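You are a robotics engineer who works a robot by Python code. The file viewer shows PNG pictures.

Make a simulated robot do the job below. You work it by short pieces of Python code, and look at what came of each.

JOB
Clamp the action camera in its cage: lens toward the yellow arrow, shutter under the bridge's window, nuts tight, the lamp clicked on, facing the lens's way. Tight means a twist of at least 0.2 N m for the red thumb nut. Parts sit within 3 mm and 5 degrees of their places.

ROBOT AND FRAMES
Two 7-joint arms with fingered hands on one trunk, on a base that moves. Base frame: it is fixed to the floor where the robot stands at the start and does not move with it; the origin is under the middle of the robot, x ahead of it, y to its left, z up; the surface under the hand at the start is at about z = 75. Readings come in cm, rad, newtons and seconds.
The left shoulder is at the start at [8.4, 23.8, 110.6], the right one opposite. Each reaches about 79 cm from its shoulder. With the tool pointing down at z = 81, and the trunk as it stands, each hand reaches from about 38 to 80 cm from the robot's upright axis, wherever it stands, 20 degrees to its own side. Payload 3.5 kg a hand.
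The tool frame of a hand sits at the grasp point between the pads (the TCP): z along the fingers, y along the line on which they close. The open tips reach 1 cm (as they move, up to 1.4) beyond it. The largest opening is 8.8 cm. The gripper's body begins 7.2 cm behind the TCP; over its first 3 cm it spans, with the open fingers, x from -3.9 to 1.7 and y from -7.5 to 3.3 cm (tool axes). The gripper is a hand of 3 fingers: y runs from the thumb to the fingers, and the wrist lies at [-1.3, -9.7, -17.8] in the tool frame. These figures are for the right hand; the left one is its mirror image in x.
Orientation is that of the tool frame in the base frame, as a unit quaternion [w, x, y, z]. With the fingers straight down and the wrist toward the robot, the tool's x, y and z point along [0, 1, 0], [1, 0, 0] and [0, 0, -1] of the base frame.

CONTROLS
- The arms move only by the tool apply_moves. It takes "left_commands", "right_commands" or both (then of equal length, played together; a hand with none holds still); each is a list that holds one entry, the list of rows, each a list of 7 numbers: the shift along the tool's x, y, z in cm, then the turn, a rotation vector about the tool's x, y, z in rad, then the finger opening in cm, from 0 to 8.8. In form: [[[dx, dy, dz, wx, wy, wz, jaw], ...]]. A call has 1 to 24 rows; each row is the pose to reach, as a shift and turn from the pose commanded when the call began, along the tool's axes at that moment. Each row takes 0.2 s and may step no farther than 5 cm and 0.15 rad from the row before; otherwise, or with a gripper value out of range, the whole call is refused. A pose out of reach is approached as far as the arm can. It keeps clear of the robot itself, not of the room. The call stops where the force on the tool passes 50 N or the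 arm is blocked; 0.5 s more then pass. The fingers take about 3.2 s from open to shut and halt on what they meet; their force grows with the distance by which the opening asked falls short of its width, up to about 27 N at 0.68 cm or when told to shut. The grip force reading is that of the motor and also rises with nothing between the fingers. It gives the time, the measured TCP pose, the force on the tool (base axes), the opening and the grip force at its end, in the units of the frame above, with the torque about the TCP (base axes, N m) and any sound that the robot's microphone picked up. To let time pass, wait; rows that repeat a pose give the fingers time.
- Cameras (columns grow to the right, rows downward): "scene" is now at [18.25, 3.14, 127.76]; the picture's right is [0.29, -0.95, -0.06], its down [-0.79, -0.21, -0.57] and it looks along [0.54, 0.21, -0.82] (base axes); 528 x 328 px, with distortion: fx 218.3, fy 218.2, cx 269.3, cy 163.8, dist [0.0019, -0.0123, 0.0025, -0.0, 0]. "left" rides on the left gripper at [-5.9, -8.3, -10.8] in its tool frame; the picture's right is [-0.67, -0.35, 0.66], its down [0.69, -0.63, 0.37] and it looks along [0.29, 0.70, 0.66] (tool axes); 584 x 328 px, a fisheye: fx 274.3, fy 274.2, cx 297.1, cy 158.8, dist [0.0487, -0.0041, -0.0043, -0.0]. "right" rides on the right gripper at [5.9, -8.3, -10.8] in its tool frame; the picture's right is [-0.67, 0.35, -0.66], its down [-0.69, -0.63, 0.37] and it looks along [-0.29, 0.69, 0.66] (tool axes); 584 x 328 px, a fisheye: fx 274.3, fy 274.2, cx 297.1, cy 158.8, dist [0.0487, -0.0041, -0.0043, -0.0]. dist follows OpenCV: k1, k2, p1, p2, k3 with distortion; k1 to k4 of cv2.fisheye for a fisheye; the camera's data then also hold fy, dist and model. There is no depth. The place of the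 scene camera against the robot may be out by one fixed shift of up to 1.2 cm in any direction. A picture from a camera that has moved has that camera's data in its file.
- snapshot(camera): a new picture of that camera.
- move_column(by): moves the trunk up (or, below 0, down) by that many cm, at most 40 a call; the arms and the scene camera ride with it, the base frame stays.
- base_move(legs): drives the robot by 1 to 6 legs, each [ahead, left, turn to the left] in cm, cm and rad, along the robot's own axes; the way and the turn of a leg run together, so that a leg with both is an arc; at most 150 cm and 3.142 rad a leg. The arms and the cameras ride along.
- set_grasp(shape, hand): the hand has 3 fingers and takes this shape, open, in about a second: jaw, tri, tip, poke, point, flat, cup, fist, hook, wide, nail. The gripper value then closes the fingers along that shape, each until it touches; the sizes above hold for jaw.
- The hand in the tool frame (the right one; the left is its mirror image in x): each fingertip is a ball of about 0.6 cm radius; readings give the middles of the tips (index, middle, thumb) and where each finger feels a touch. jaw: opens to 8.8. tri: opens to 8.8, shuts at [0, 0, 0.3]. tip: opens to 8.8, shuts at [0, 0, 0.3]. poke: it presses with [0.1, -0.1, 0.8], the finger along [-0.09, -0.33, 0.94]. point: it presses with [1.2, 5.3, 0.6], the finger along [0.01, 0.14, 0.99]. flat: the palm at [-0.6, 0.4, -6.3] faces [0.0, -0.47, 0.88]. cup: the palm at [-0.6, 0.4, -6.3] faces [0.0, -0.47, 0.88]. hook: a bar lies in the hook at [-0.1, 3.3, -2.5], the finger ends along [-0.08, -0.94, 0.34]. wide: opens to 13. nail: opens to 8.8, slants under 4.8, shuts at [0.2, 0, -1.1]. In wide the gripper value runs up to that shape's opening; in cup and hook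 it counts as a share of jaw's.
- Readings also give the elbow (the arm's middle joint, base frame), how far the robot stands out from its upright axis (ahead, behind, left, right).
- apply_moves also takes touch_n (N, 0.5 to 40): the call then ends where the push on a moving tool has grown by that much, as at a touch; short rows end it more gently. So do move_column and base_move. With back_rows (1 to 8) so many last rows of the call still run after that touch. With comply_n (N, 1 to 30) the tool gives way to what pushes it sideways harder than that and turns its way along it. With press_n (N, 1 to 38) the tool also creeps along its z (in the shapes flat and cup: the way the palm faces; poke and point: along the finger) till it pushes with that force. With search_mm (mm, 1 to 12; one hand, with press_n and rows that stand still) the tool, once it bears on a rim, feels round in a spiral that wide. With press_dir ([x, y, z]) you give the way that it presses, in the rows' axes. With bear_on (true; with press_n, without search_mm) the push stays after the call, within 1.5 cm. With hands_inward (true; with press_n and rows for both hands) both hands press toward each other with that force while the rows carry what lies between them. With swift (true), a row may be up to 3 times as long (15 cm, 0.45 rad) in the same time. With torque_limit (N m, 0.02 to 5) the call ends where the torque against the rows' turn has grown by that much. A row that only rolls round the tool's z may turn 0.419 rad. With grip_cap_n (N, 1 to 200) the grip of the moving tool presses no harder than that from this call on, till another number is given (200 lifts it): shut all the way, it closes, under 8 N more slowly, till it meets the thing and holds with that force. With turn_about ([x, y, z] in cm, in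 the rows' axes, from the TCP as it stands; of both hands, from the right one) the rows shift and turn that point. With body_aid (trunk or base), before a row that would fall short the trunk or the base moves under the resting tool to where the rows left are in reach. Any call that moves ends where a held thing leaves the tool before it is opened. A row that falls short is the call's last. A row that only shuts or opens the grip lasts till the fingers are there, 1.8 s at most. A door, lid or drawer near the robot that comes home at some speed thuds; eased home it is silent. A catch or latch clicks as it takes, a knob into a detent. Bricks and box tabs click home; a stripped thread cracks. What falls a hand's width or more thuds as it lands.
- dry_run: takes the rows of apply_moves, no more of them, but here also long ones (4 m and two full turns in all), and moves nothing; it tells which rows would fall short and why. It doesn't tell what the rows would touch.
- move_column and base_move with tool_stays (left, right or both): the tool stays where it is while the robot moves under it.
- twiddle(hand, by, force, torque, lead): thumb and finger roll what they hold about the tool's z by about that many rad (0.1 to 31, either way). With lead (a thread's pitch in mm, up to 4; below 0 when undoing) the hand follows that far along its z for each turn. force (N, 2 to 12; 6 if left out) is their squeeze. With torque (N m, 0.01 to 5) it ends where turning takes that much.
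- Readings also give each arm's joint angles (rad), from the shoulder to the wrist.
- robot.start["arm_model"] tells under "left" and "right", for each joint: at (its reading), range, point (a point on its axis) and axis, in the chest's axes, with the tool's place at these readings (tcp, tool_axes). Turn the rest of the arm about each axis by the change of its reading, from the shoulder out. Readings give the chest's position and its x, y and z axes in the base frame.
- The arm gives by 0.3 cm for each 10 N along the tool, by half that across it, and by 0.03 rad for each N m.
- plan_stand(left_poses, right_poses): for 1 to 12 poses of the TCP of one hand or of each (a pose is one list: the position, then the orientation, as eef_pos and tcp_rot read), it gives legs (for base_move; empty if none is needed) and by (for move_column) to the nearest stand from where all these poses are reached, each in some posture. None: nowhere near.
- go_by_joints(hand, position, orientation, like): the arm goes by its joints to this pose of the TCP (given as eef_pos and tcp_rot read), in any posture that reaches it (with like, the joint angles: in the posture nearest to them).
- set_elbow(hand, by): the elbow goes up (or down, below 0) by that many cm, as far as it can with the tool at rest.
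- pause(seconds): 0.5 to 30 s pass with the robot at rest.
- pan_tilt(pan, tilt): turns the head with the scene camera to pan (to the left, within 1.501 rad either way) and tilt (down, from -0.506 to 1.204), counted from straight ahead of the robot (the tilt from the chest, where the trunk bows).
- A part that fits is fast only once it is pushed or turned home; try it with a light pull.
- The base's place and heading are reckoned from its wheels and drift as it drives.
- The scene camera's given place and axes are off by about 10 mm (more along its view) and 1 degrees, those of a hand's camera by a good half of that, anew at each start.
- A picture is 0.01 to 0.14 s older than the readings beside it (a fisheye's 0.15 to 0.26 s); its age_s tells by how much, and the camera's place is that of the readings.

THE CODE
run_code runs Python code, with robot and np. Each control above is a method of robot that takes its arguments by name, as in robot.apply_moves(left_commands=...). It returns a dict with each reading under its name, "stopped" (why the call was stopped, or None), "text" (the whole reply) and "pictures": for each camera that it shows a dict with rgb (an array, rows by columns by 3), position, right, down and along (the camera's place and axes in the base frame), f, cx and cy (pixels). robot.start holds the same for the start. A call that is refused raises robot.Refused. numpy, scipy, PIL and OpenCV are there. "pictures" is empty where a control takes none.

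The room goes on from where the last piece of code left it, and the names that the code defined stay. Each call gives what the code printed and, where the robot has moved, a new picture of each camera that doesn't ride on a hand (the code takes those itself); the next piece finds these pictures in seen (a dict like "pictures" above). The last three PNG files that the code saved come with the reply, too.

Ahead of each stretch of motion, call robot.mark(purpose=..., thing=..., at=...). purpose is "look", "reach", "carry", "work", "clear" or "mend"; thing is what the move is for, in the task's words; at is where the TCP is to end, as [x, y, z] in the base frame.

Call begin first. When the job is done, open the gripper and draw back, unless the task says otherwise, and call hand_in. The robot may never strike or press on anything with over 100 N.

Request:
begin()

```text
The code runs in /workdir/runs/start0.
time: 0.0
left_eef_pos: [44.53, 32.79, 108.3]
left_tcp_rot: [0.0, 0.706, 0.708, -0.002]
left_ft_force: [0.4, 0.8, 0.4]
left_ft_torque: [0.0, 0.01, 0.01]
left_opening: 8.77
left_finger_force: 0.1
left_shape: jaw
left_fingertips: [[-0.5, 4.92, 0.25], [0.89, 5.0, 0.34], [-0.02, -5.0, 0.08]]
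left_joint angles: [0.946, 1.831, -0.297, 2.185, 2.039, -1.557, 1.285]
left_elbow: [13.79, 52.08, 119.5]
right_eef_pos: [46.14, -8.83, 109.52]
right_tcp_rot: [-0.001, 0.706, 0.708, -0.001]
right_ft_force: [-0.1, 0.0, -0.4]
right_ft_torque: [0.01, 0.02, -0.02]
right_opening: 8.75
right_finger_force: 0.1
right_shape: jaw
right_fingertips: [[0.54, 4.94, 0.13], [-0.87, 4.94, 0.32], [0.01, -5.06, 0.09]]
right_joint angles: [2.108, 1.105, -1.316, 2.119, -2.269, 1.827, -2.213]
right_elbow: [31.12, -38.53, 125.82]
trunk travel left (down, up): [-18.7, 26.8]
robot x, y, heading: [-0.57, -0.08, 0.005]
stands out: [52.7, 23.0, 59.6, 44.3]
chest position: [3.06, 0.09, 110.69]
chest axes: [[0.9814, -0.0002, -0.1918], [0.0, 1.0, -0.0009], [0.1918, 0.0008, 0.9814]]
head pan, tilt: [0.304, 0.773]
at 0 s; pictures: scene
```

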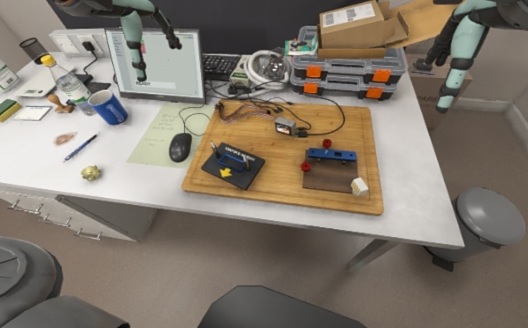

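```python
from PIL import Image
import cv2
print(robot.start.keys())
p=robot.start['pictures']['scene']
print({k:v for k,v in p.items() if k!='rgb'})
def save(p,name,box=None,s=1):
    im=Image.fromarray(p['rgb'] if isinstance(p,dict) else p)
    if box: im=im.crop(box)
    im=im.resize((int(im.width*s),int(im.height*s)),Image.BICUBIC)
    im.save(name)
save(p,'a.png',(170,80,400,230),5)
L=robot.snapshot(camera='left');R=robot.snapshot(camera='right')
print(L['text'])
save(L['pictures']['left'],'l.png',None,2);save(R['pictures']['right'],'r.png',None,2)
print(robot.start['arm_model'])
```

```text
dict_keys(['stopped', 'text', 'time', 'left_eef_pos', 'left_tcp_rot', 'left_ft_force', 'left_ft_torque', 'left_opening', 'left_finger_force', 'left_shape', 'left_fingertips', 'left_joint angles', 'left_elbow', 'right_eef_pos', 'right_tcp_rot', 'right_ft_force', 'right_ft_torque', 'right_opening', 'right_finger_force', 'right_shape', 'right_fingertips', 'right_joint angles', 'right_elbow', 'trunk travel left (down, up)', 'robot x, y, heading', 'stands out', 'chest position', 'chest axes', 'head pan, tilt', 'pictures', 'arm_model'])
{'position': array([ 18.25,   3.14, 127.76]), 'right': array([ 0.2933, -0.9543, -0.0565]), 'down': array([-0.7912, -0.2091, -0.5747]), 'along': array([ 0.5367,  0.2133, -0.8164]), 'f': 218.3, 'cx': 269.3, 'cy': 163.8, 'fy': 218.2, 'dist': array([ 0.0019, -0.0123,  0.0025, -0.    ,  0.    ]), 'model': 'radial', 'age_s': 0.034}
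taken
{'left': {'at': [0.9451, 1.82998, -0.29653, 2.18568, 2.03785, -1.55683, 1.28543], 'range': [[-1.15192, 2.96706], [-0.40143, 2.56563], [-2.56563, 2.56563], [0.03491, 2.51327], [-2.86234, 2.86234], [-2.86234, 2.86234], [-3.00197, 3.00197]], 'point': [[3.64, 17.21, 0.09], [5.25, 23.7, 0.89], [5.54, 32.39, 3.36], [8.52, 52.1, 10.78], [15.69, 47.56, 15.25], [27.95, 33.75, 21.33], [32.05, 33.76, 17.66]], 'axis': [[0.0011, -0.9551, -0.2963], [0.5834, -0.2401, 0.7759], [-0.0321, -0.9614, -0.2734], [0.6058, 0.1989, -0.7704], [-0.6309, 0.7101, -0.3128], [-0.9266, -0.2446, -0.2856], [-0.7451, -0.0011, 0.667]], 'slides': [False, False, False, False, False, False, False], 'tcp': [40.9, 32.51, 5.76], 'tool_axes': [[-0.001, 1.0, 0.0005], [0.9811, 0.0009, 0.1937], [0.1937, 0.0007, -0.9811]]}, 'right': {'at': [2.10783, 1.1041, -1.3158, 2.1197, -2.26875, 1.82684, -2.21378], 'range': [[-1.15192, 2.96706], [-0.40143, 2.56563], [-2.56563, 2.56563], [0.03491, 2.51327], [-2.86234, 2.86234], [-2.86234, 2.86234], [-3.00197, 3.00197]], 'point': [[3.65, -17.4, 0.06], [5.35, -23.25, 2.93], [10.72, -28.52, 7.93], [24.61, -38.48, 20.61], [27.6, -29.59, 22.6], [29.34, -10.23, 22.82], [33.44, -10.22, 19.15]], 'axis': [[-0.0007, -0.9556, 0.2947], [0.5142, -0.2531, -0.8195], [0.5945, -0.5836, 0.5532], [-0.6535, 0.0503, 0.7553], [0.0896, 0.9959, 0.0112], [-0.0902, 0.5199, -0.8495], [0.7448, 0.001, -0.6673]], 'slides': [False, False, False, False, False, False, False], 'tcp': [42.28, -8.94, 7.25], 'tool_axes': [[-0.0006, 1.0, 0.0008], [0.9812, 0.0005, 0.1933], [0.1933, 0.0009, -0.9812]]}}
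at 0 s; pictures: a.png, l.png, r.png
```

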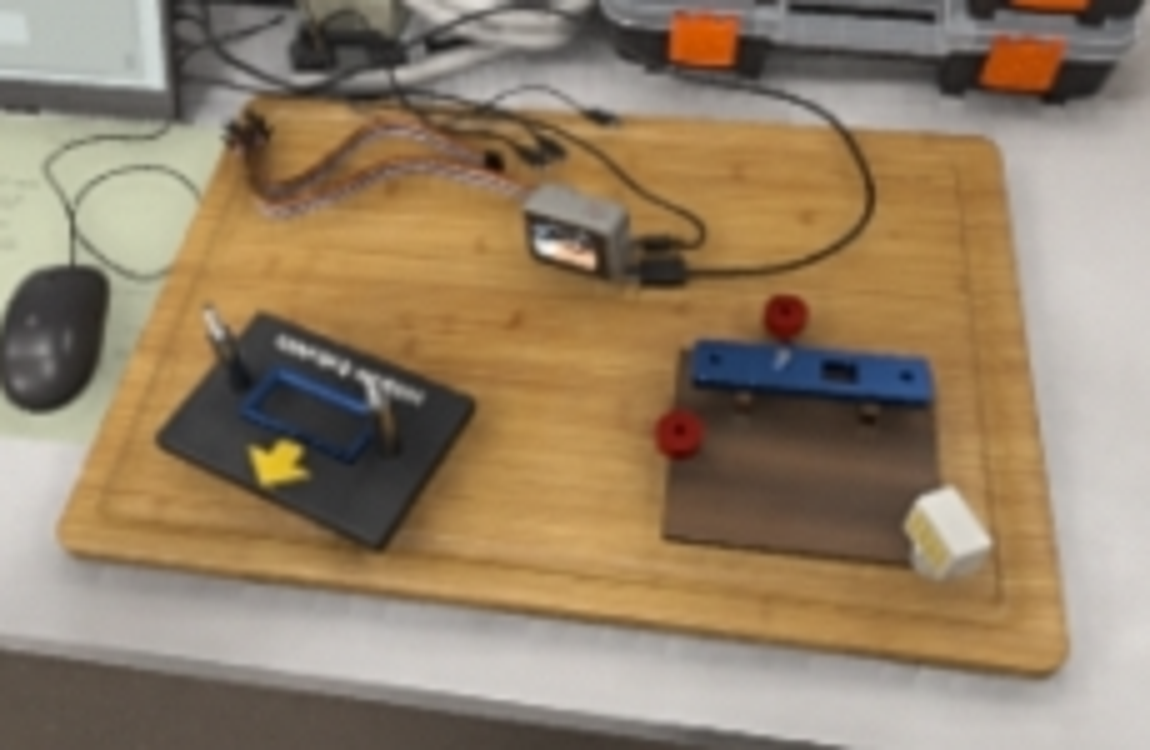

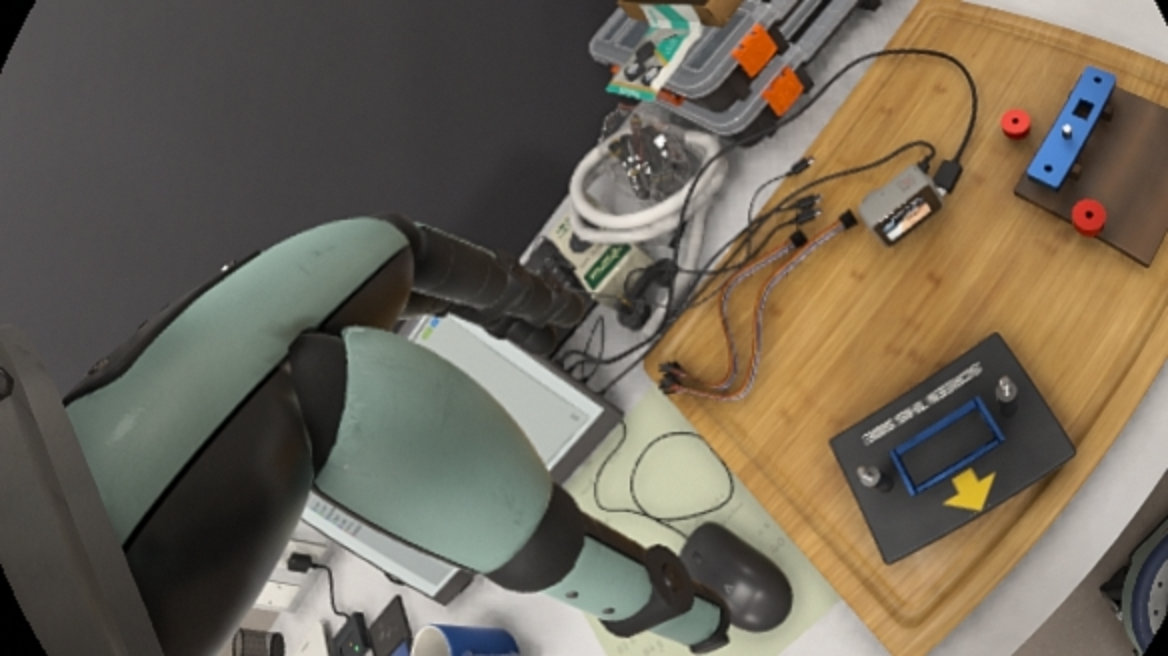

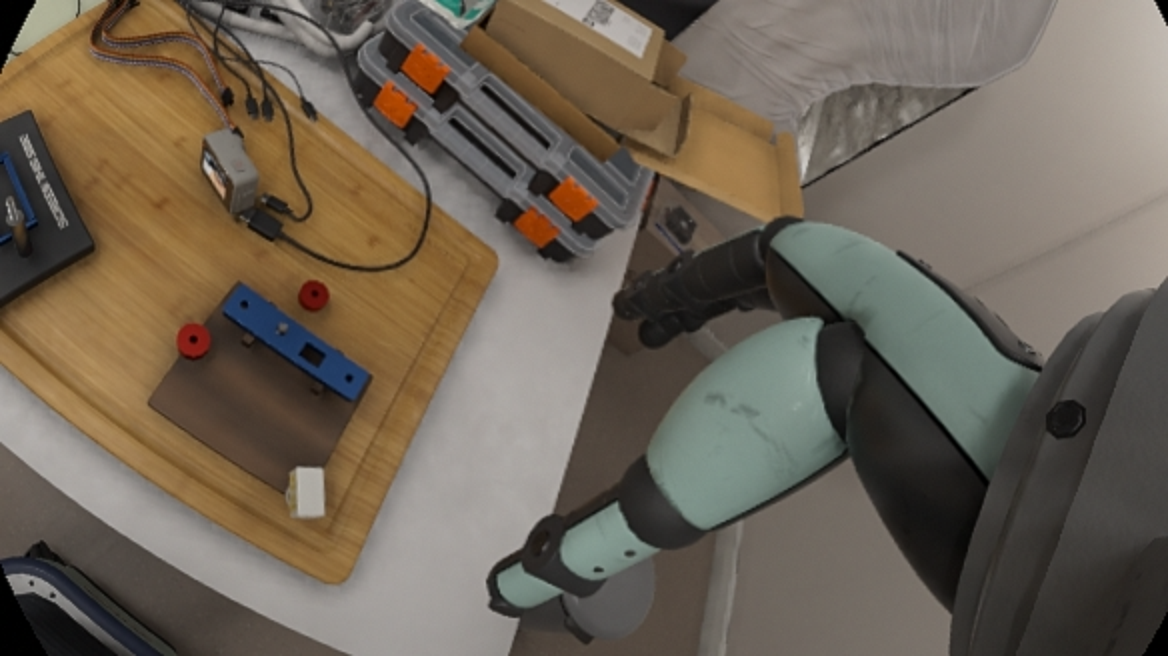

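```python
from scipy.spatial.transform import Rotation as Rot
np.set_printoptions(precision=3,suppress=True,linewidth=150)
S0=robot.start['pictures']['scene'];L0=L['pictures']['left'];R0=R['pictures']['right']
for q in (L0,R0): print({k:v for k,v in q.items() if k!='rgb'})
def Kof(p): return np.array([[p['f'],0,p['cx']],[0,p.get('fy',p['f']),p['cy']],[0,0,1.]])
def Rc(p): return np.array([p['right'],p['down'],p['along']]).T
def ray(p,u,v):
    pt=np.array([[[u,v]]],float)
    if p['model']=='radial': n=cv2.undistortPoints(pt,Kof(p),np.array(p['dist'],float))
    else: n=cv2.fisheye.undistortPoints(pt,Kof(p),np.array(p['dist'],float)[:4])
    d=Rc(p)@np.array([n[0,0,0],n[0,0,1],1]); return d/np.linalg.norm(d)
def proj(p,X):
    X=np.atleast_2d(np.array(X,float)); c=(X-p['position'])@Rc(p)
    if p['model']=='radial':
        o,_=cv2.projectPoints(c.reshape(-1,1,3),np.zeros(3),np.zeros(3),Kof(p),np.array(p['dist'],float)); return o.reshape(-1,2)
    r=np.hypot(c[:,0],c[:,1]); th=np.arctan2(r,c[:,2]); k=p['dist']
    td=th*(1+k[0]*th**2+k[1]*th**4+k[2]*th**6+k[3]*th**8); s=td/np.maximum(r,1e-9)
    return np.stack([p['f']*c[:,0]*s+p['cx'],p['fy']*c[:,1]*s+p['cy']],1)
def onz(p,u,v,z):
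    d=ray(p,u,v); return p['position']+d*(z-p['position'][2])/d[2]
def tri(obs):
    A=np.zeros((3,3));b=np.zeros(3)
    for p,u,v in obs:
        d=ray(p,u,v);M=np.eye(3)-np.outer(d,d);A+=M;b+=M@p['position']
    X=np.linalg.solve(A,b)
    return X,[np.round(proj(p,X)[0]-[u,v],1) for p,u,v in obs]
from PIL import ImageDraw
def crop(p,name,box,s=6,pts=None,gamma=1.0,grid=10):
    a=p['rgb']
    if gamma!=1: a=(255*(a/255.)**gamma).astype(np.uint8)
    im=Image.fromarray(a).crop(box); im=im.resize((int(im.width*s),int(im.height*s)),Image.BICUBIC)
    d=ImageDraw.Draw(im)
    for u in range((box[0]//grid+1)*grid,box[2],grid):
        x=(u+.5-box[0])*s; d.line([x,0,x,8],fill='cyan'); d.text((x+2,8),str(u),fill='cyan')
    for v in range((box[1]//grid+1)*grid,box[3],grid):
        y=(v+.5-box[1])*s; d.line([0,y,8,y],fill='cyan'); d.text((10,y-5),str(v),fill='cyan')
    if pts is not None:
        for u,v in proj(p,pts):
            x=(u+.5-box[0])*s;y=(v+.5-box[1])*s; d.ellipse([x-2,y-2,x+2,y+2],fill=(0,255,0))
    im.save(name)
crop(L0,'l1.png',(420,20,584,140),7)
crop(L0,'l2.png',(405,155,555,290),7,gamma=.7)
crop(R0,'r1.png',(60,50,220,275),5,gamma=.7)
```

```text
{'position': array([ 36.15,  27.04, 118.99]), 'right': array([-0.35 , -0.67 , -0.655]), 'down': array([-0.63 ,  0.685, -0.364]), 'along': array([ 0.693,  0.285, -0.662]), 'f': 274.3, 'cx': 297.1, 'cy': 158.8, 'fy': 274.2, 'dist': array([ 0.049, -0.004, -0.004, -0.   ]), 'model': 'fisheye', 'age_s': 0.253}
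{'position': array([ 38.07,  -2.83, 120.26]), 'right': array([ 0.35 , -0.67 ,  0.655]), 'down': array([-0.629, -0.686, -0.365]), 'along': array([ 0.694, -0.284, -0.661]), 'f': 274.3, 'cx': 297.1, 'cy': 158.8, 'fy': 274.2, 'dist': array([ 0.049, -0.004, -0.004, -0.   ]), 'model': 'fisheye', 'age_s': 0.238}
at 0 s; pictures: l1.png, l2.png, r1.png
```

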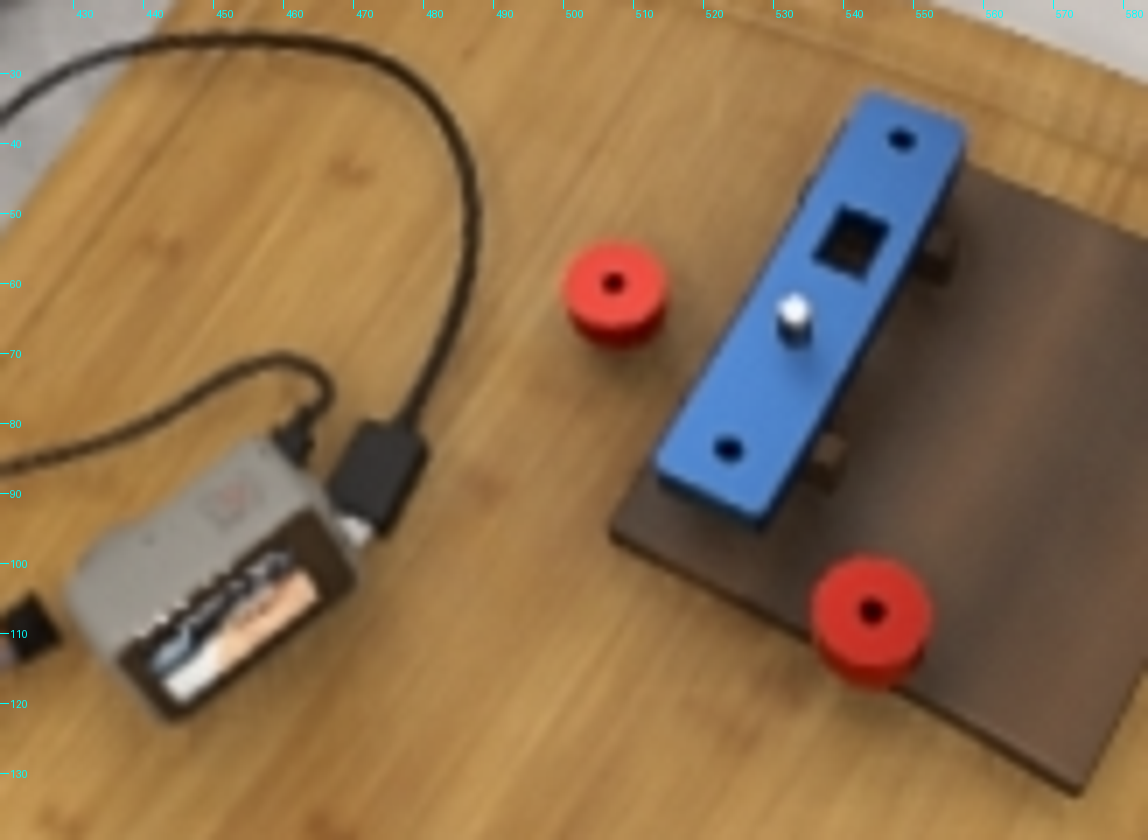

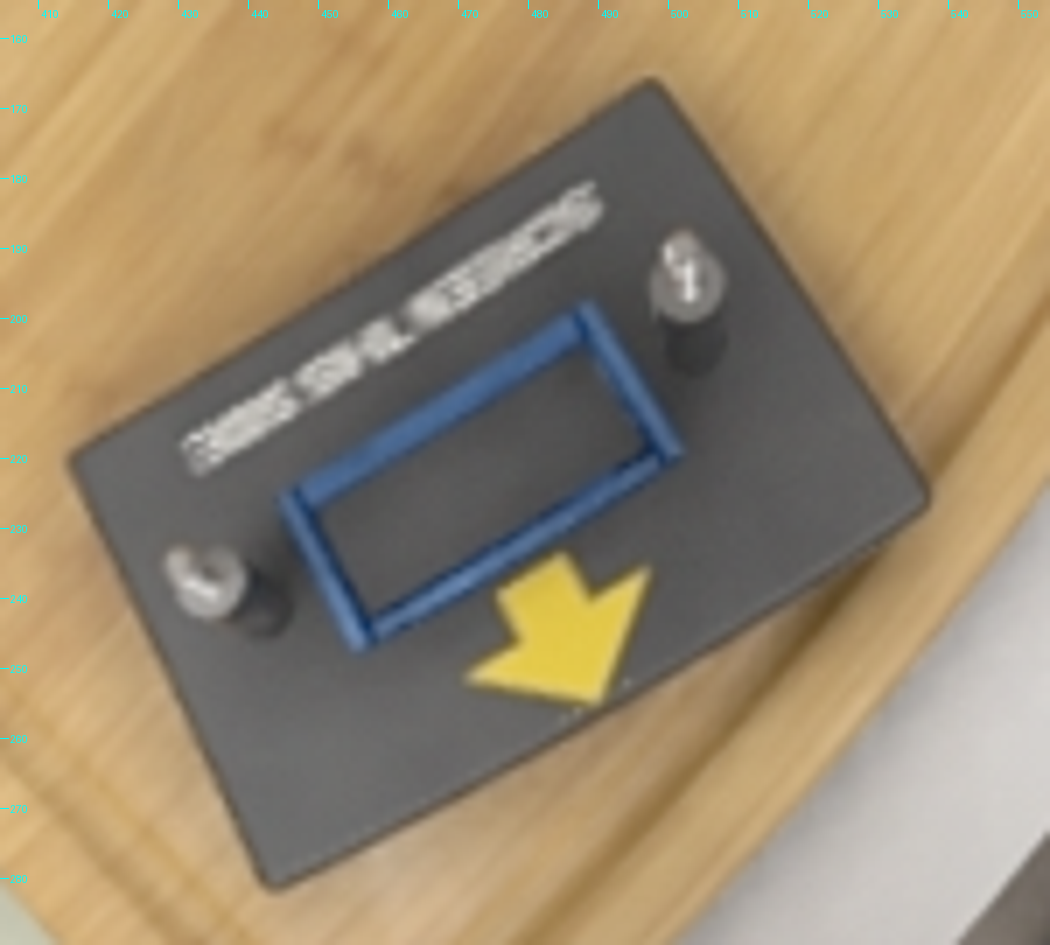

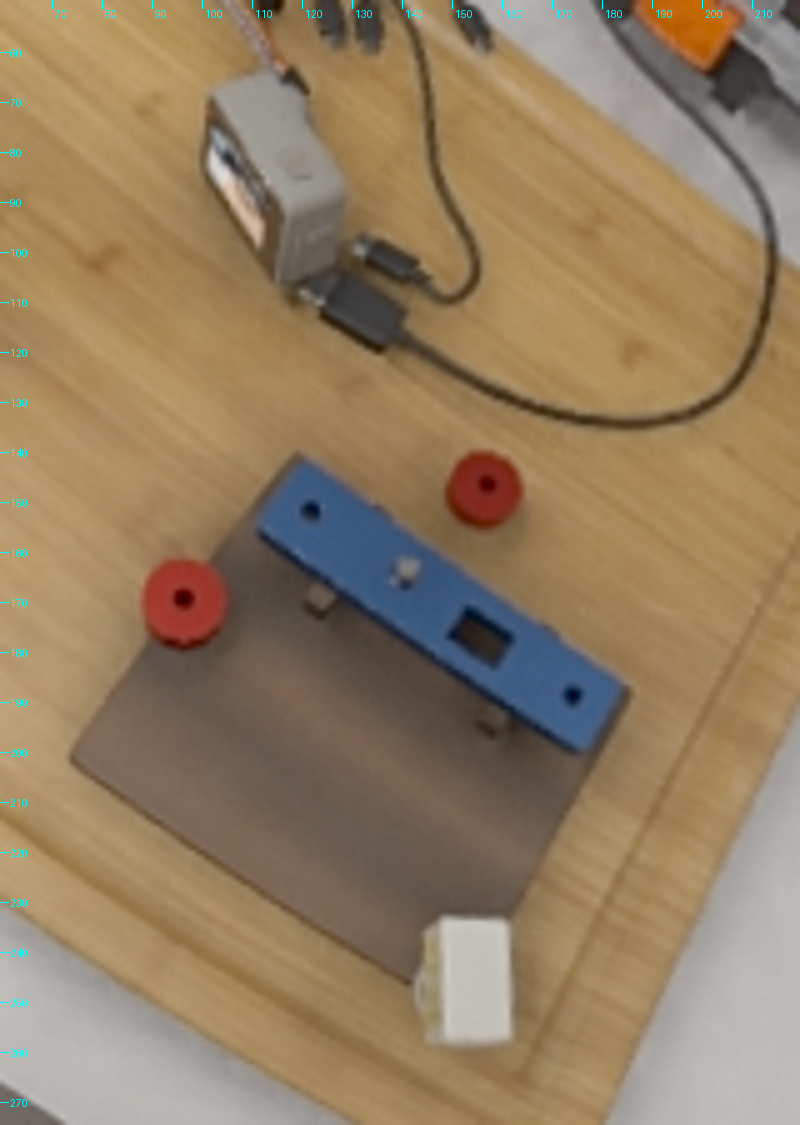

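```python
def avg(cam,n=6):
    ps=[robot.snapshot(camera=cam)['pictures'][cam] for i in range(n)]
    p=dict(ps[-1]); p['rgb']=np.mean([q['rgb'].astype(float) for q in ps],0).round().astype(np.uint8); return p
S0=avg('scene');L0=avg('left');R0=avg('right')
crop(S0,'s1.png',(270,110,380,205),10,gamma=.8)
crop(S0,'s2.png',(195,130,275,195),12,gamma=.7)
crop(R0,'r1.png',(0,45,70,160),8,gamma=.6)
```

```text
at 0 s; pictures: s1.png, s2.png, r1.png
```

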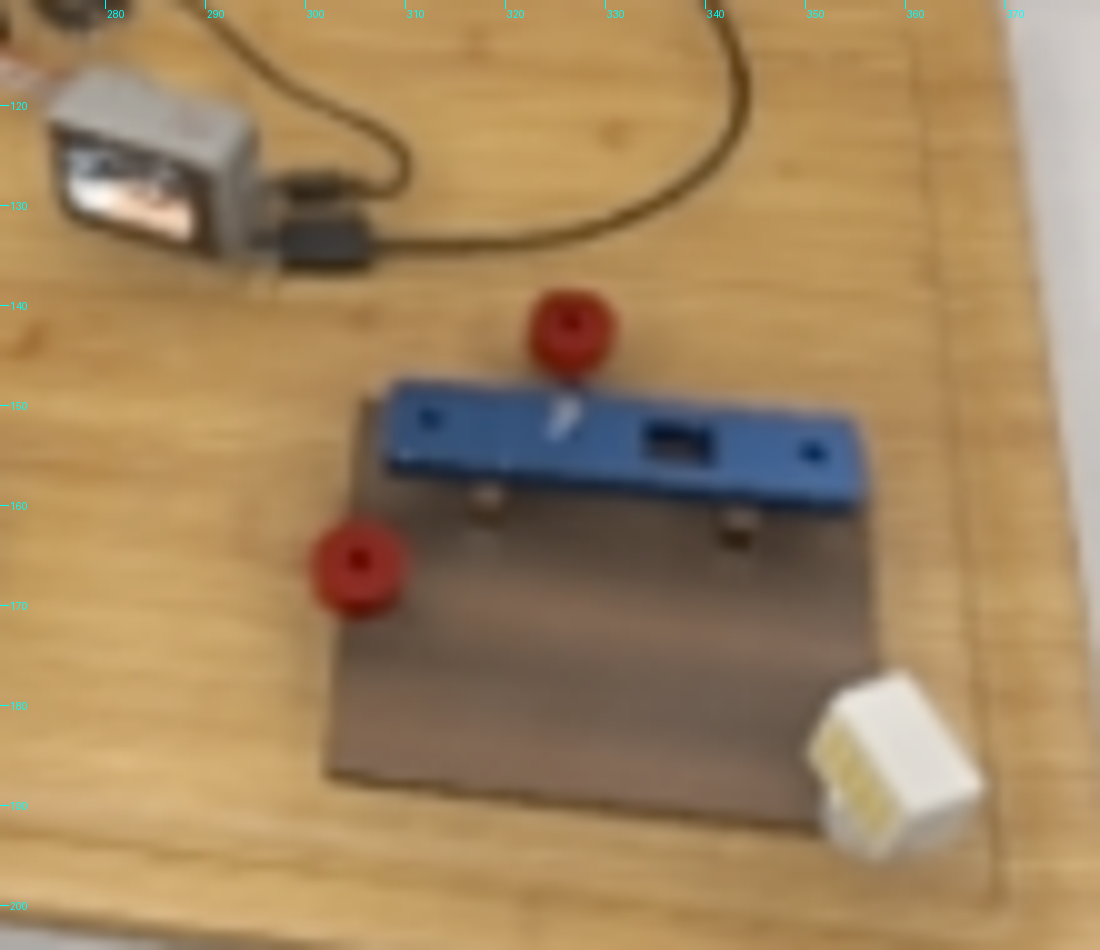

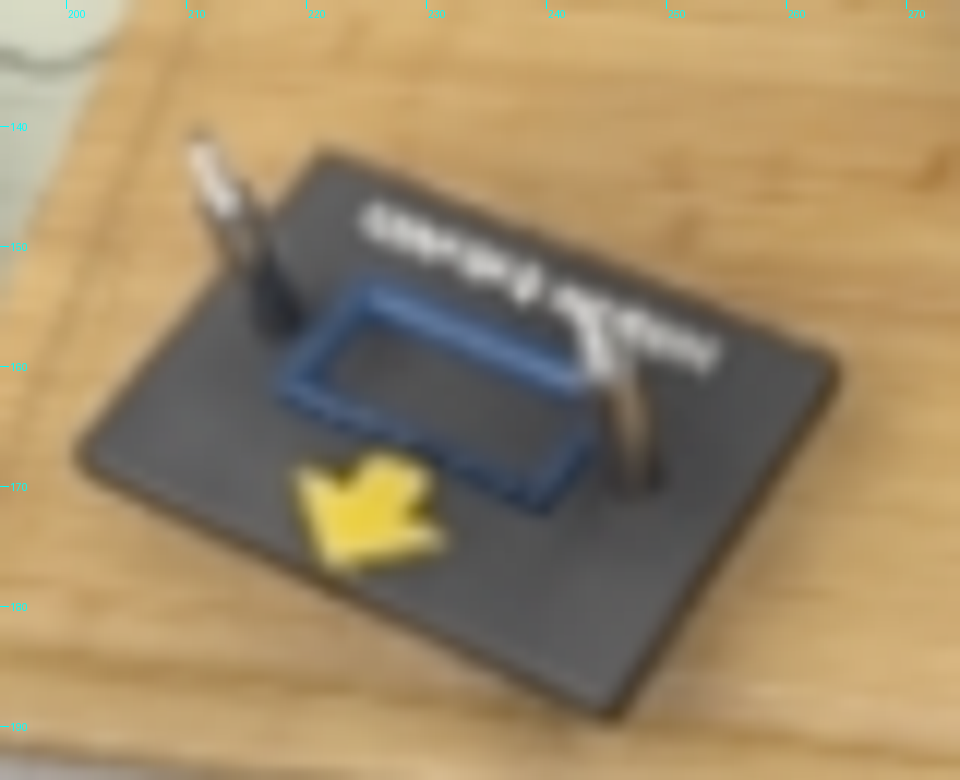

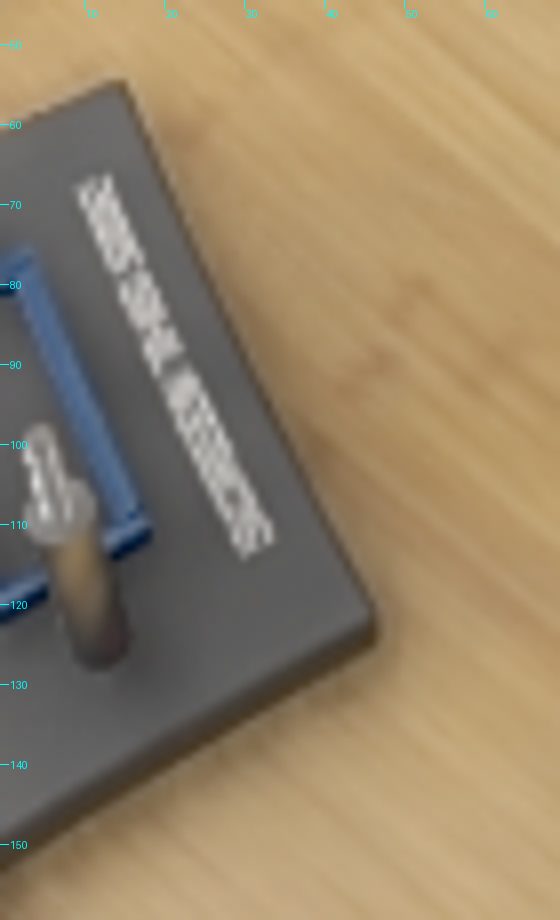

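```python
def uv(box,s,x,y): return (x/s+box[0]-.5,y/s+box[1]-.5)
l1=lambda x,y:(L0,*uv((420,20),7,x,y)); l2=lambda x,y:(L0,*uv((405,155),7,x,y))
r1=lambda x,y:(R0,*uv((60,50),5,x,y)); r2=lambda x,y:(R0,*uv((0,45),8,x,y))
s1=lambda x,y:(S0,*uv((270,110),10,x,y)); s2=lambda x,y:(S0,*uv((195,130),12,x,y))
OBS={
'holeA':[l1(729,450),r1(311,510),s1(430,418)],
'holeB':[l1(901,139),r1(573,695),s1(813,452)],
'nutF':[l1(613,283),r1(487,484),s1(571,322)],
'nutN':[l1(872,611),r1(184,598),s1(359,560)],
'mat1':[l1(1078,790),r1(72,760),s1(327,772)],
'pin':[l1(794,309),r1(406,570),s1(568,408)],
'shutter':[l1(232,500),r1(300,163),s1(187,122)],
'baseFR':[l2(654,78),r2(376,615),s2(840,362)],
'baseFL':[l2(68,460),r2(122,80),s2(322,146)],
'baseNL':[l2(270,890),s2(76,452)],
'baseNR':[l2(932,498),s2(612,712)],
'arrow':[l2(601,708),s2(333,568)],
'postRtop':[l2(681,246),r2(39,437),s2(583,312)],
'postLtop':[l2(181,562),s2(199,140)],
'postRsh':[l2(688,285),r2(60,510),s2(608,370)],
'postLsh':[l2(209,582),s2(230,207)],
'postRbot':[l2(695,345),r2(101,645),s2(637,478)],
'postLbot':[l2(263,608),s2(279,320)],
}
for k,o in OBS.items():
    print(k,*tri(o), tri(o[:2])[0])
```

```text
holeA [54.176  5.369 81.013] [array([-3.2, -8.5]), array([-1.6, -2.6]), array([-1.6,  4.9])] [54.245  5.226 79.177]
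holeB [55.512 -4.228 81.285] [array([-3.2, -7.4]), array([-1.3, -1.4]), array([-1.8,  4.4])] [55.624 -4.592 79.664]
nutF [59.788  2.342 79.525] [array([-2.8, -7.1]), array([-0.6, -2.1]), array([-1.7,  4.5])] [59.982  2.177 77.829]
nutN [49.686  6.253 80.342] [array([-3.4, -9.4]), array([-2.4, -2.9]), array([-1.4,  5. ])] [49.624  6.091 78.337]
mat1 [44.35   5.738 78.651] [array([ -3.4, -10.1]), array([-3.6, -3.2]), array([-1.1,  5.2])] [44.089  5.457 76.336]
pin [54.607  1.974 81.995] [array([-3. , -8.1]), array([-1.2, -2.8]), array([-1.6,  5. ])] [54.698  1.729 80.196]
shutter [61.43  13.881 82.719] [array([-2.7, -7.7]), array([-0.1, -3.5]), array([-1.5,  5.2])] [61.682 14.026 80.931]
baseFR [49.31  17.364 79.298] [array([ -2.6, -10.1]), array([-2.1, -4. ]), array([-1.6,  5.2])] [49.242 17.647 76.946]
baseFL [51.96  31.606 79.358] [array([ -1.1, -10.6]), array([-1.2, -5.5]), array([-1.9,  5.7])] [52.204 32.927 76.094]
baseNL [41.432 32.631 82.611] [array([  1.7, -11.4]), array([-5.3,  2.3])] [41.432 32.631 82.611]
baseNR [39.117 19.466 81.274] [array([ -0.5, -11. ]), array([-4.6,  3.2])] [39.117 19.466 81.274]
arrow [40.376 26.189 82.057] [array([  0.5, -11.8]), array([-5.1,  2.9])] [40.376 26.189 82.057]
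postRtop [44.853 20.676 85.899] [array([ -3. , -11.3]), array([-2.7, -4.9]), array([-1.2,  5.6])] [44.623 21.015 83.926]
postLtop [45.804 29.903 88.357] [array([  0.1, -12.4]), array([-4.9,  3. ])] [45.804 29.903 88.357]
postRsh [44.838 20.595 83.845] [array([ -2.7, -12.1]), array([-2.6, -4.8]), array([-1.7,  5.7])] [44.577 21.025 81.604]
postLsh [45.869 29.955 86.124] [array([  0.3, -12.1]), array([-4.9,  3. ])] [45.869 29.955 86.124]
postRbot [44.817 20.536 79.643] [array([ -2.1, -11.6]), array([-2.8, -5.6]), array([-1.5,  5.9])] [44.555 21.    76.792]
postLbot [45.805 29.863 82.326] [array([  0.3, -11.1]), array([-4.8,  2.8])] [45.805 29.863 82.326]
at 0 s; pictures: none, as the robot has not moved
```

```python
st=robot.start
def Rq(q): return Rot.from_quat([q[1],q[2],q[3],q[0]]).as_matrix()
def tips(st,h): return np.array(st[h+'_eef_pos'])+np.array(st[h+'_fingertips'])@Rq(st[h+'_tcp_rot']).T
def hcat(names,out):
    ims=[Image.open(n) for n in names]; W=sum(i.width for i in ims);H=max(i.height for i in ims)
    o=Image.new('RGB',(W,H));x=0
    for i in ims: o.paste(i,(x,0));x+=i.width
    o.save(out)
T=np.vstack([tips(st,'left'),tips(st,'right')])
crop(S0,'/tmp/a.png',(115,10,195,95),7,T,.6);crop(S0,'/tmp/b.png',(400,35,480,120),7,T,.6);hcat(['/tmp/a.png','/tmp/b.png'],'s1.png')
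crop(L0,'/tmp/a.png',(230,120,320,200),6,T[:3],.6);crop(L0,'/tmp/b.png',(300,260,390,328),6,T[:3],.6);hcat(['/tmp/a.png','/tmp/b.png'],'l1.png')
crop(R0,'/tmp/a.png',(280,120,370,200),6,T[3:],.6);crop(R0,'/tmp/b.png',(220,250,310,328),6,T[3:],.6);hcat(['/tmp/a.png','/tmp/b.png'],'r1.png')
print(L.keys())
```

```text
dict_keys(['stopped', 'text', 'taken', 'pictures'])
at 0 s; pictures: a.png, b.png, r1.png
```

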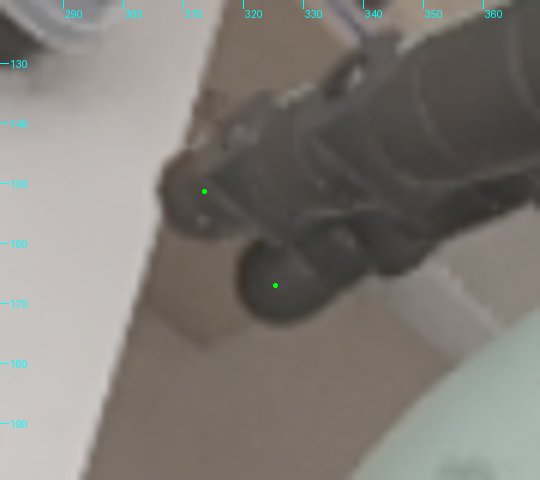

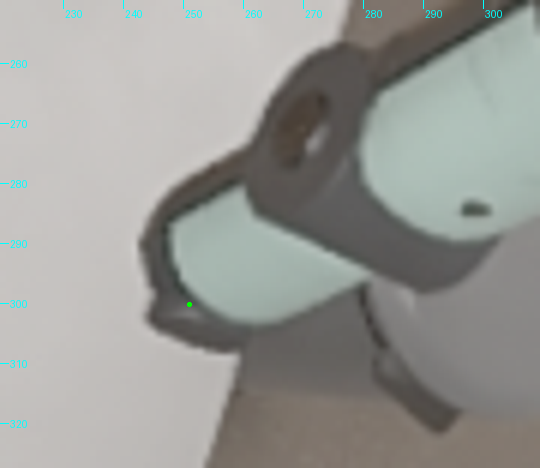

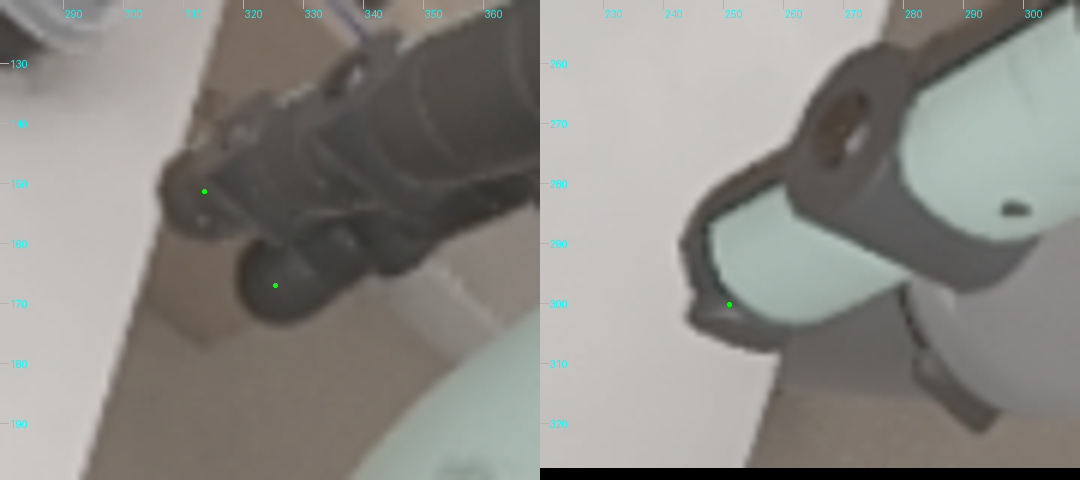

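View /workdir/runs/start0/s1.png

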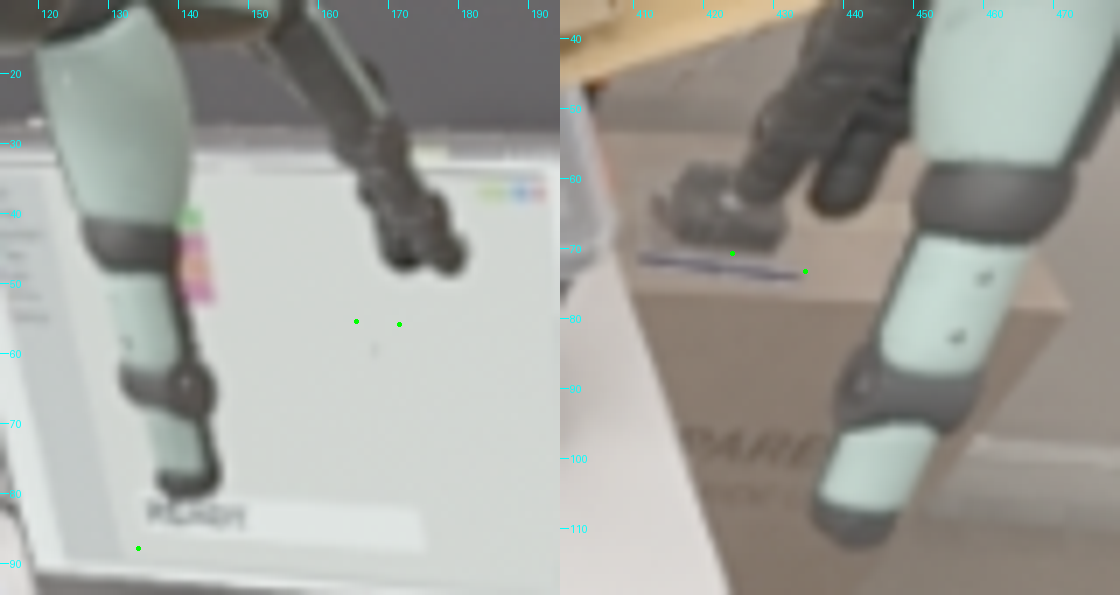

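View /workdir/runs/start0/l1.png

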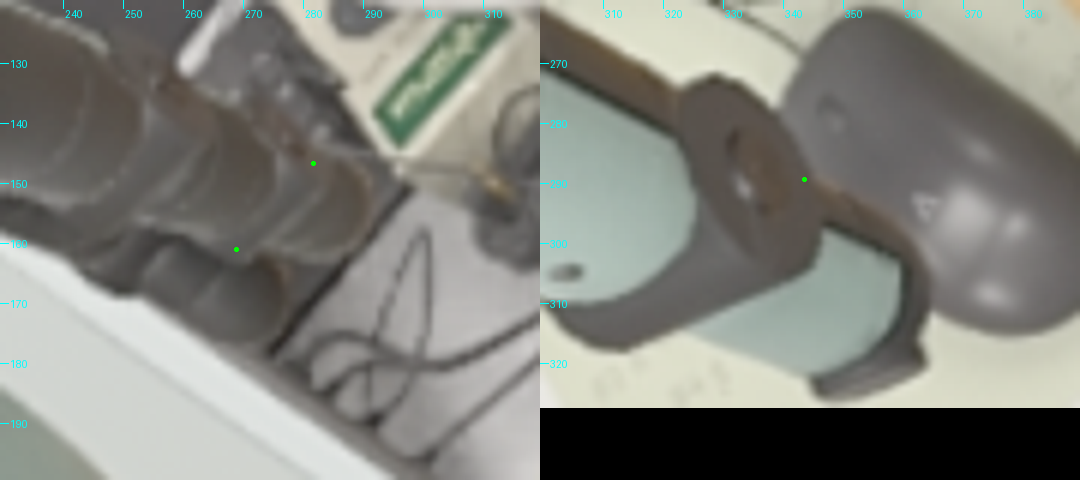

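```python
from scipy.optimize import least_squares
S0['cam']='scene';L0['cam']='left';R0['cam']='right'
CAL={'scene':np.zeros(6),'left':np.zeros(6),'right':np.zeros(6)}
def orth(M):
    U,_,Vt=np.linalg.svd(M);return U@Vt
def cor(p,cal=None):
    if p.get('cord'): return p
    c=(cal or CAL)[p['cam']]; M=orth(Rc(p)); q=dict(p); q['position']=p['position']+M@c[:3]
    M=M@Rot.from_rotvec(c[3:]).as_matrix(); q['right'],q['down'],q['along']=M.T; q['cord']=True; return q
KN=[(S0,178.2,45.8,T[0],1),(S0,171.8,45.5,T[1],1),(S0,141.3,77,T[2],1.5),(S0,427.8,60,T[3],1.5),(S0,439,61.8,T[4],1),(S0,442,108,T[5],1.5),
(L0,283.5,155,T[0],1.5),(L0,270,169.5,T[1],1.5),(L0,352,315,T[2],4),(R0,313.3,151.7,T[3],1.5),(R0,326.3,165.8,T[4],1.5),(R0,254,297,T[5],4)]
LEV=[['holeA','holeB'],['baseFR','baseFL','baseNL','baseNR','postRbot','postLbot','arrow'],['postRtop','postLtop'],['postRsh','postLsh']]
VER=[['postRtop','postRsh','postRbot'],['postLtop','postLsh','postLbot']]
def BA(verbose=True):
    global CAL,PT
    keys=list(OBS); X0=np.array([tri([(cor(p),u,v) for p,u,v in OBS[k]])[0] for k in keys])
    cams=['scene','left','right']
    def un(x): return {c:x[6*i:6*i+6] for i,c in enumerate(cams)},dict(zip(keys,x[18:].reshape(-1,3)))
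    def f(x):
        cal,P=un(x); r=[];cache={}
        def C(p):
            if id(p) not in cache: cache[id(p)]=cor(p,cal)
            return cache[id(p)]
        for k in keys:
            for p,u,v in OBS[k]: r+=list((proj(C(p),P[k])[0]-[u,v])/p.get('sig',.5))
        for p,u,v,X,s in KN: r+=list((proj(C(p),X)[0]-[u,v])/s)
        for g in LEV: r+=[(P[k][2]-P[g[0]][2])/.05 for k in g[1:]]
        for g in VER:
            for k in g[1:]: r+=list((P[k][:2]-P[g[0]][:2])/.03)
        r+=list(cal['scene']/([1.2]*3+[.017]*3))
        for c in cams[1:]: r+=list(cal[c]/([.6]*3+[.01]*3))
        return np.array(r)
    s=least_squares(f,np.r_[np.concatenate([CAL[c] for c in cams]),X0.ravel()],loss='soft_l1',f_scale=1.5,x_scale='jac')
    CAL,PT=un(s.x); cov=np.linalg.inv(s.jac.T@s.jac); sc,sp=un(np.sqrt(np.diag(cov)))
    print('cost',s.cost,len(s.fun))
    for c in cams: print(c,CAL[c],sc[c])
    if verbose:
        for k in keys: print(k,PT[k].round(2),sp[k].round(2),[tuple(float(a) for a in np.round(proj(cor(p),PT[k])[0]-[u,v],1)) for p,u,v in OBS[k]])
BA()
print([np.round(proj(cor(p),X)[0]-[u,v],1) for p,u,v,X,s in KN])
```

```text
cost 14.44430107298556 155
scene [-0.203  1.351 -0.474 -0.013 -0.012 -0.009] [0.359 0.26  0.139 0.006 0.006 0.004]
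left [-0.156 -0.493  1.054  0.002 -0.001  0.002] [0.117 0.124 0.228 0.006 0.006 0.004]
right [ 0.059 -0.    -0.419 -0.001 -0.006  0.01 ] [0.132 0.137 0.242 0.006 0.006 0.003]
holeA [54.54  5.75 79.4 ] [0.33 0.11 0.5 ] [(-0.1, -0.1), (-0.1, 0.1), (-0.1, -0.1)]
holeB [56.07 -4.2  79.4 ] [0.35 0.15 0.5 ] [(-0.1, -0.0), (0.1, 0.2), (-0.3, -0.1)]
nutF [60.3   2.66 77.88] [0.39 0.14 0.54] [(0.0, 0.1), (0.1, 0.1), (-0.1, -0.2)]
nutN [49.93  6.63 78.63] [0.29 0.11 0.48] [(-0.1, -0.1), (-0.1, 0.1), (-0.1, -0.0)]
mat1 [44.43  6.03 76.74] [0.26 0.11 0.5 ] [(-0.1, -0.1), (-0.1, -0.1), (0.2, 0.3)]
pin [55.04  2.23 80.27] [0.33 0.12 0.49] [(0.3, 0.1), (0.3, -0.3), (-0.1, 0.2)]
shutter [61.77 14.48 81.49] [0.37 0.14 0.45] [(-0.1, -0.0), (-0.2, -0.0), (0.3, 0.1)]
baseFR [49.44 18.05 77.84] [0.28 0.13 0.44] [(0.0, -0.1), (-0.1, 0.0), (0.0, -0.3)]
baseFL [52.15 32.7  77.84] [0.31 0.23 0.45] [(-0.0, -0.0), (-0.1, -0.2), (0.2, 0.2)]
baseNL [42.11 34.51 77.84] [0.25 0.25 0.45] [(0.0, -0.2), (-0.4, 0.1)]
baseNR [39.39 19.9  77.83] [0.23 0.15 0.45] [(0.2, 0.0), (-0.2, -0.4)]
arrow [40.82 27.25 77.84] [0.24 0.19 0.45] [(-0.1, -0.2), (-0.3, 0.3)]
postRtop [44.88 21.35 84.75] [0.24 0.13 0.38] [(0.3, 0.5), (-0.0, 0.1), (0.7, -0.8)]
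postLtop [46.78 31.3  84.75] [0.26 0.2  0.38] [(-0.4, 0.2), (0.2, -0.1)]
postRsh [44.88 21.35 82.46] [0.24 0.13 0.39] [(-0.1, 0.0), (0.1, 0.2), (0.0, -0.3)]
postLsh [46.78 31.3  82.46] [0.26 0.2  0.39] [(0.1, -0.2), (-0.0, -0.2)]
postRbot [44.88 21.35 77.84] [0.24 0.14 0.44] [(-0.1, 0.1), (0.2, -0.4), (0.2, 0.6)]
postLbot [46.79 31.3  77.85] [0.26 0.2  0.45] [(0.1, 0.1), (0.2, 0.5)]
[array([-0.9,  0.2]), array([-0.5,  0.1]), array([-0.3, -0.4]), array([0.9, 0.1]), array([0.1, 0.9]), array([-0.3, -0.7]), array([ 0.1, -0.4]), array([0., 0.]), array([-0.5, -3.5]), array([ 0.6, -0.5]), array([-0.7,  0.6]), array([ 0.2, -1.1])]
at 0 s; pictures: none, as the robot has not moved
```

```python
def ortho(p,c,half,z,ppc=50,gamma=.75,name=None,yaw=0):
    p=cor(p); n=int(2*half*ppc); a=(np.arange(n)+.5)/ppc-half
    U,V=np.meshgrid(a,a); cs,sn=np.cos(yaw),np.sin(yaw)
    X=c[0]+(-V)*cs-(-U)*sn;Y=c[1]+(-V)*sn+(-U)*cs
    m=proj(p,np.stack([X.ravel(),Y.ravel(),np.full(n*n,z)],1)).reshape(n,n,2).astype(np.float32)
    im=cv2.remap((255*(p['rgb']/255.)**gamma).astype(np.uint8),m[...,0],m[...,1],cv2.INTER_CUBIC)
    im=Image.fromarray(im);d=ImageDraw.Draw(im)
    for i in range(-int(half),int(half)+1):
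        for j in range(-int(half),int(half)+1):
            x=(half-j)*ppc;y=(half-i)*ppc; d.line([x-3,y,x+3,y],fill='cyan');d.line([x,y-3,x,y+3],fill='cyan')
        d.text((2,(half-i)*ppc),'%.1f'%(i+(c[0] if yaw==0 else 0)),fill='cyan');d.text(((half-i)*ppc,2),'%.1f'%(i+(c[1] if yaw==0 else 0)),fill='cyan')
    if name: im.save(name)
    return im
def cropi(p,box,s=6,pts=None,gamma=1.0,grid=10,lines=None):
    p=cor(p);a=p['rgb']
    if gamma!=1: a=(255*(a/255.)**gamma).astype(np.uint8)
    im=Image.fromarray(a).crop(box); im=im.resize((int(im.width*s),int(im.height*s)),Image.BICUBIC)
    d=ImageDraw.Draw(im)
    for u in range((box[0]//grid+1)*grid,box[2],grid):
        x=(u+.5-box[0])*s; d.line([x,0,x,8],fill='cyan'); d.text((x+2,8),str(u),fill='cyan')
    for v in range((box[1]//grid+1)*grid,box[3],grid):
        y=(v+.5-box[1])*s; d.line([0,y,8,y],fill='cyan'); d.text((10,y-5),str(v),fill='cyan')
    if pts is not None:
        for u,v in proj(p,pts):
            x=(u+.5-box[0])*s;y=(v+.5-box[1])*s; d.ellipse([x-1.5,y-1.5,x+1.5,y+1.5],fill=(0,255,0))
    for l in (lines or []):
        d.line([tuple(a) for a in (proj(p,l)+.5-box[:2])*s],fill=(0,255,0))
    return im
def cat(ims,out):
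    W=sum(i.width for i in ims);H=max(i.height for i in ims)
    o=Image.new('RGB',(W,H));x=0
    for i in ims: o.paste(i,(x,0));x+=i.width
    o.save(out)
cat([ortho(p,(62,15),5,81.45) for p in (S0,L0,R0)],'a.png')
cat([cropi(S0,(265,105,315,145),10),cropi(L0,(420,70,490,130),7),cropi(R0,(90,55,150,125),8)],'b.png')
cat([cropi(S0,(340,168,380,205),14,gamma=1.3),cropi(R0,(130,222,180,272),12,gamma=1.3),ortho(R0,(46,-7),4,80,gamma=1.3)],'c.png')
```

```text
at 0 s; pictures: a.png, b.png, c.png
```

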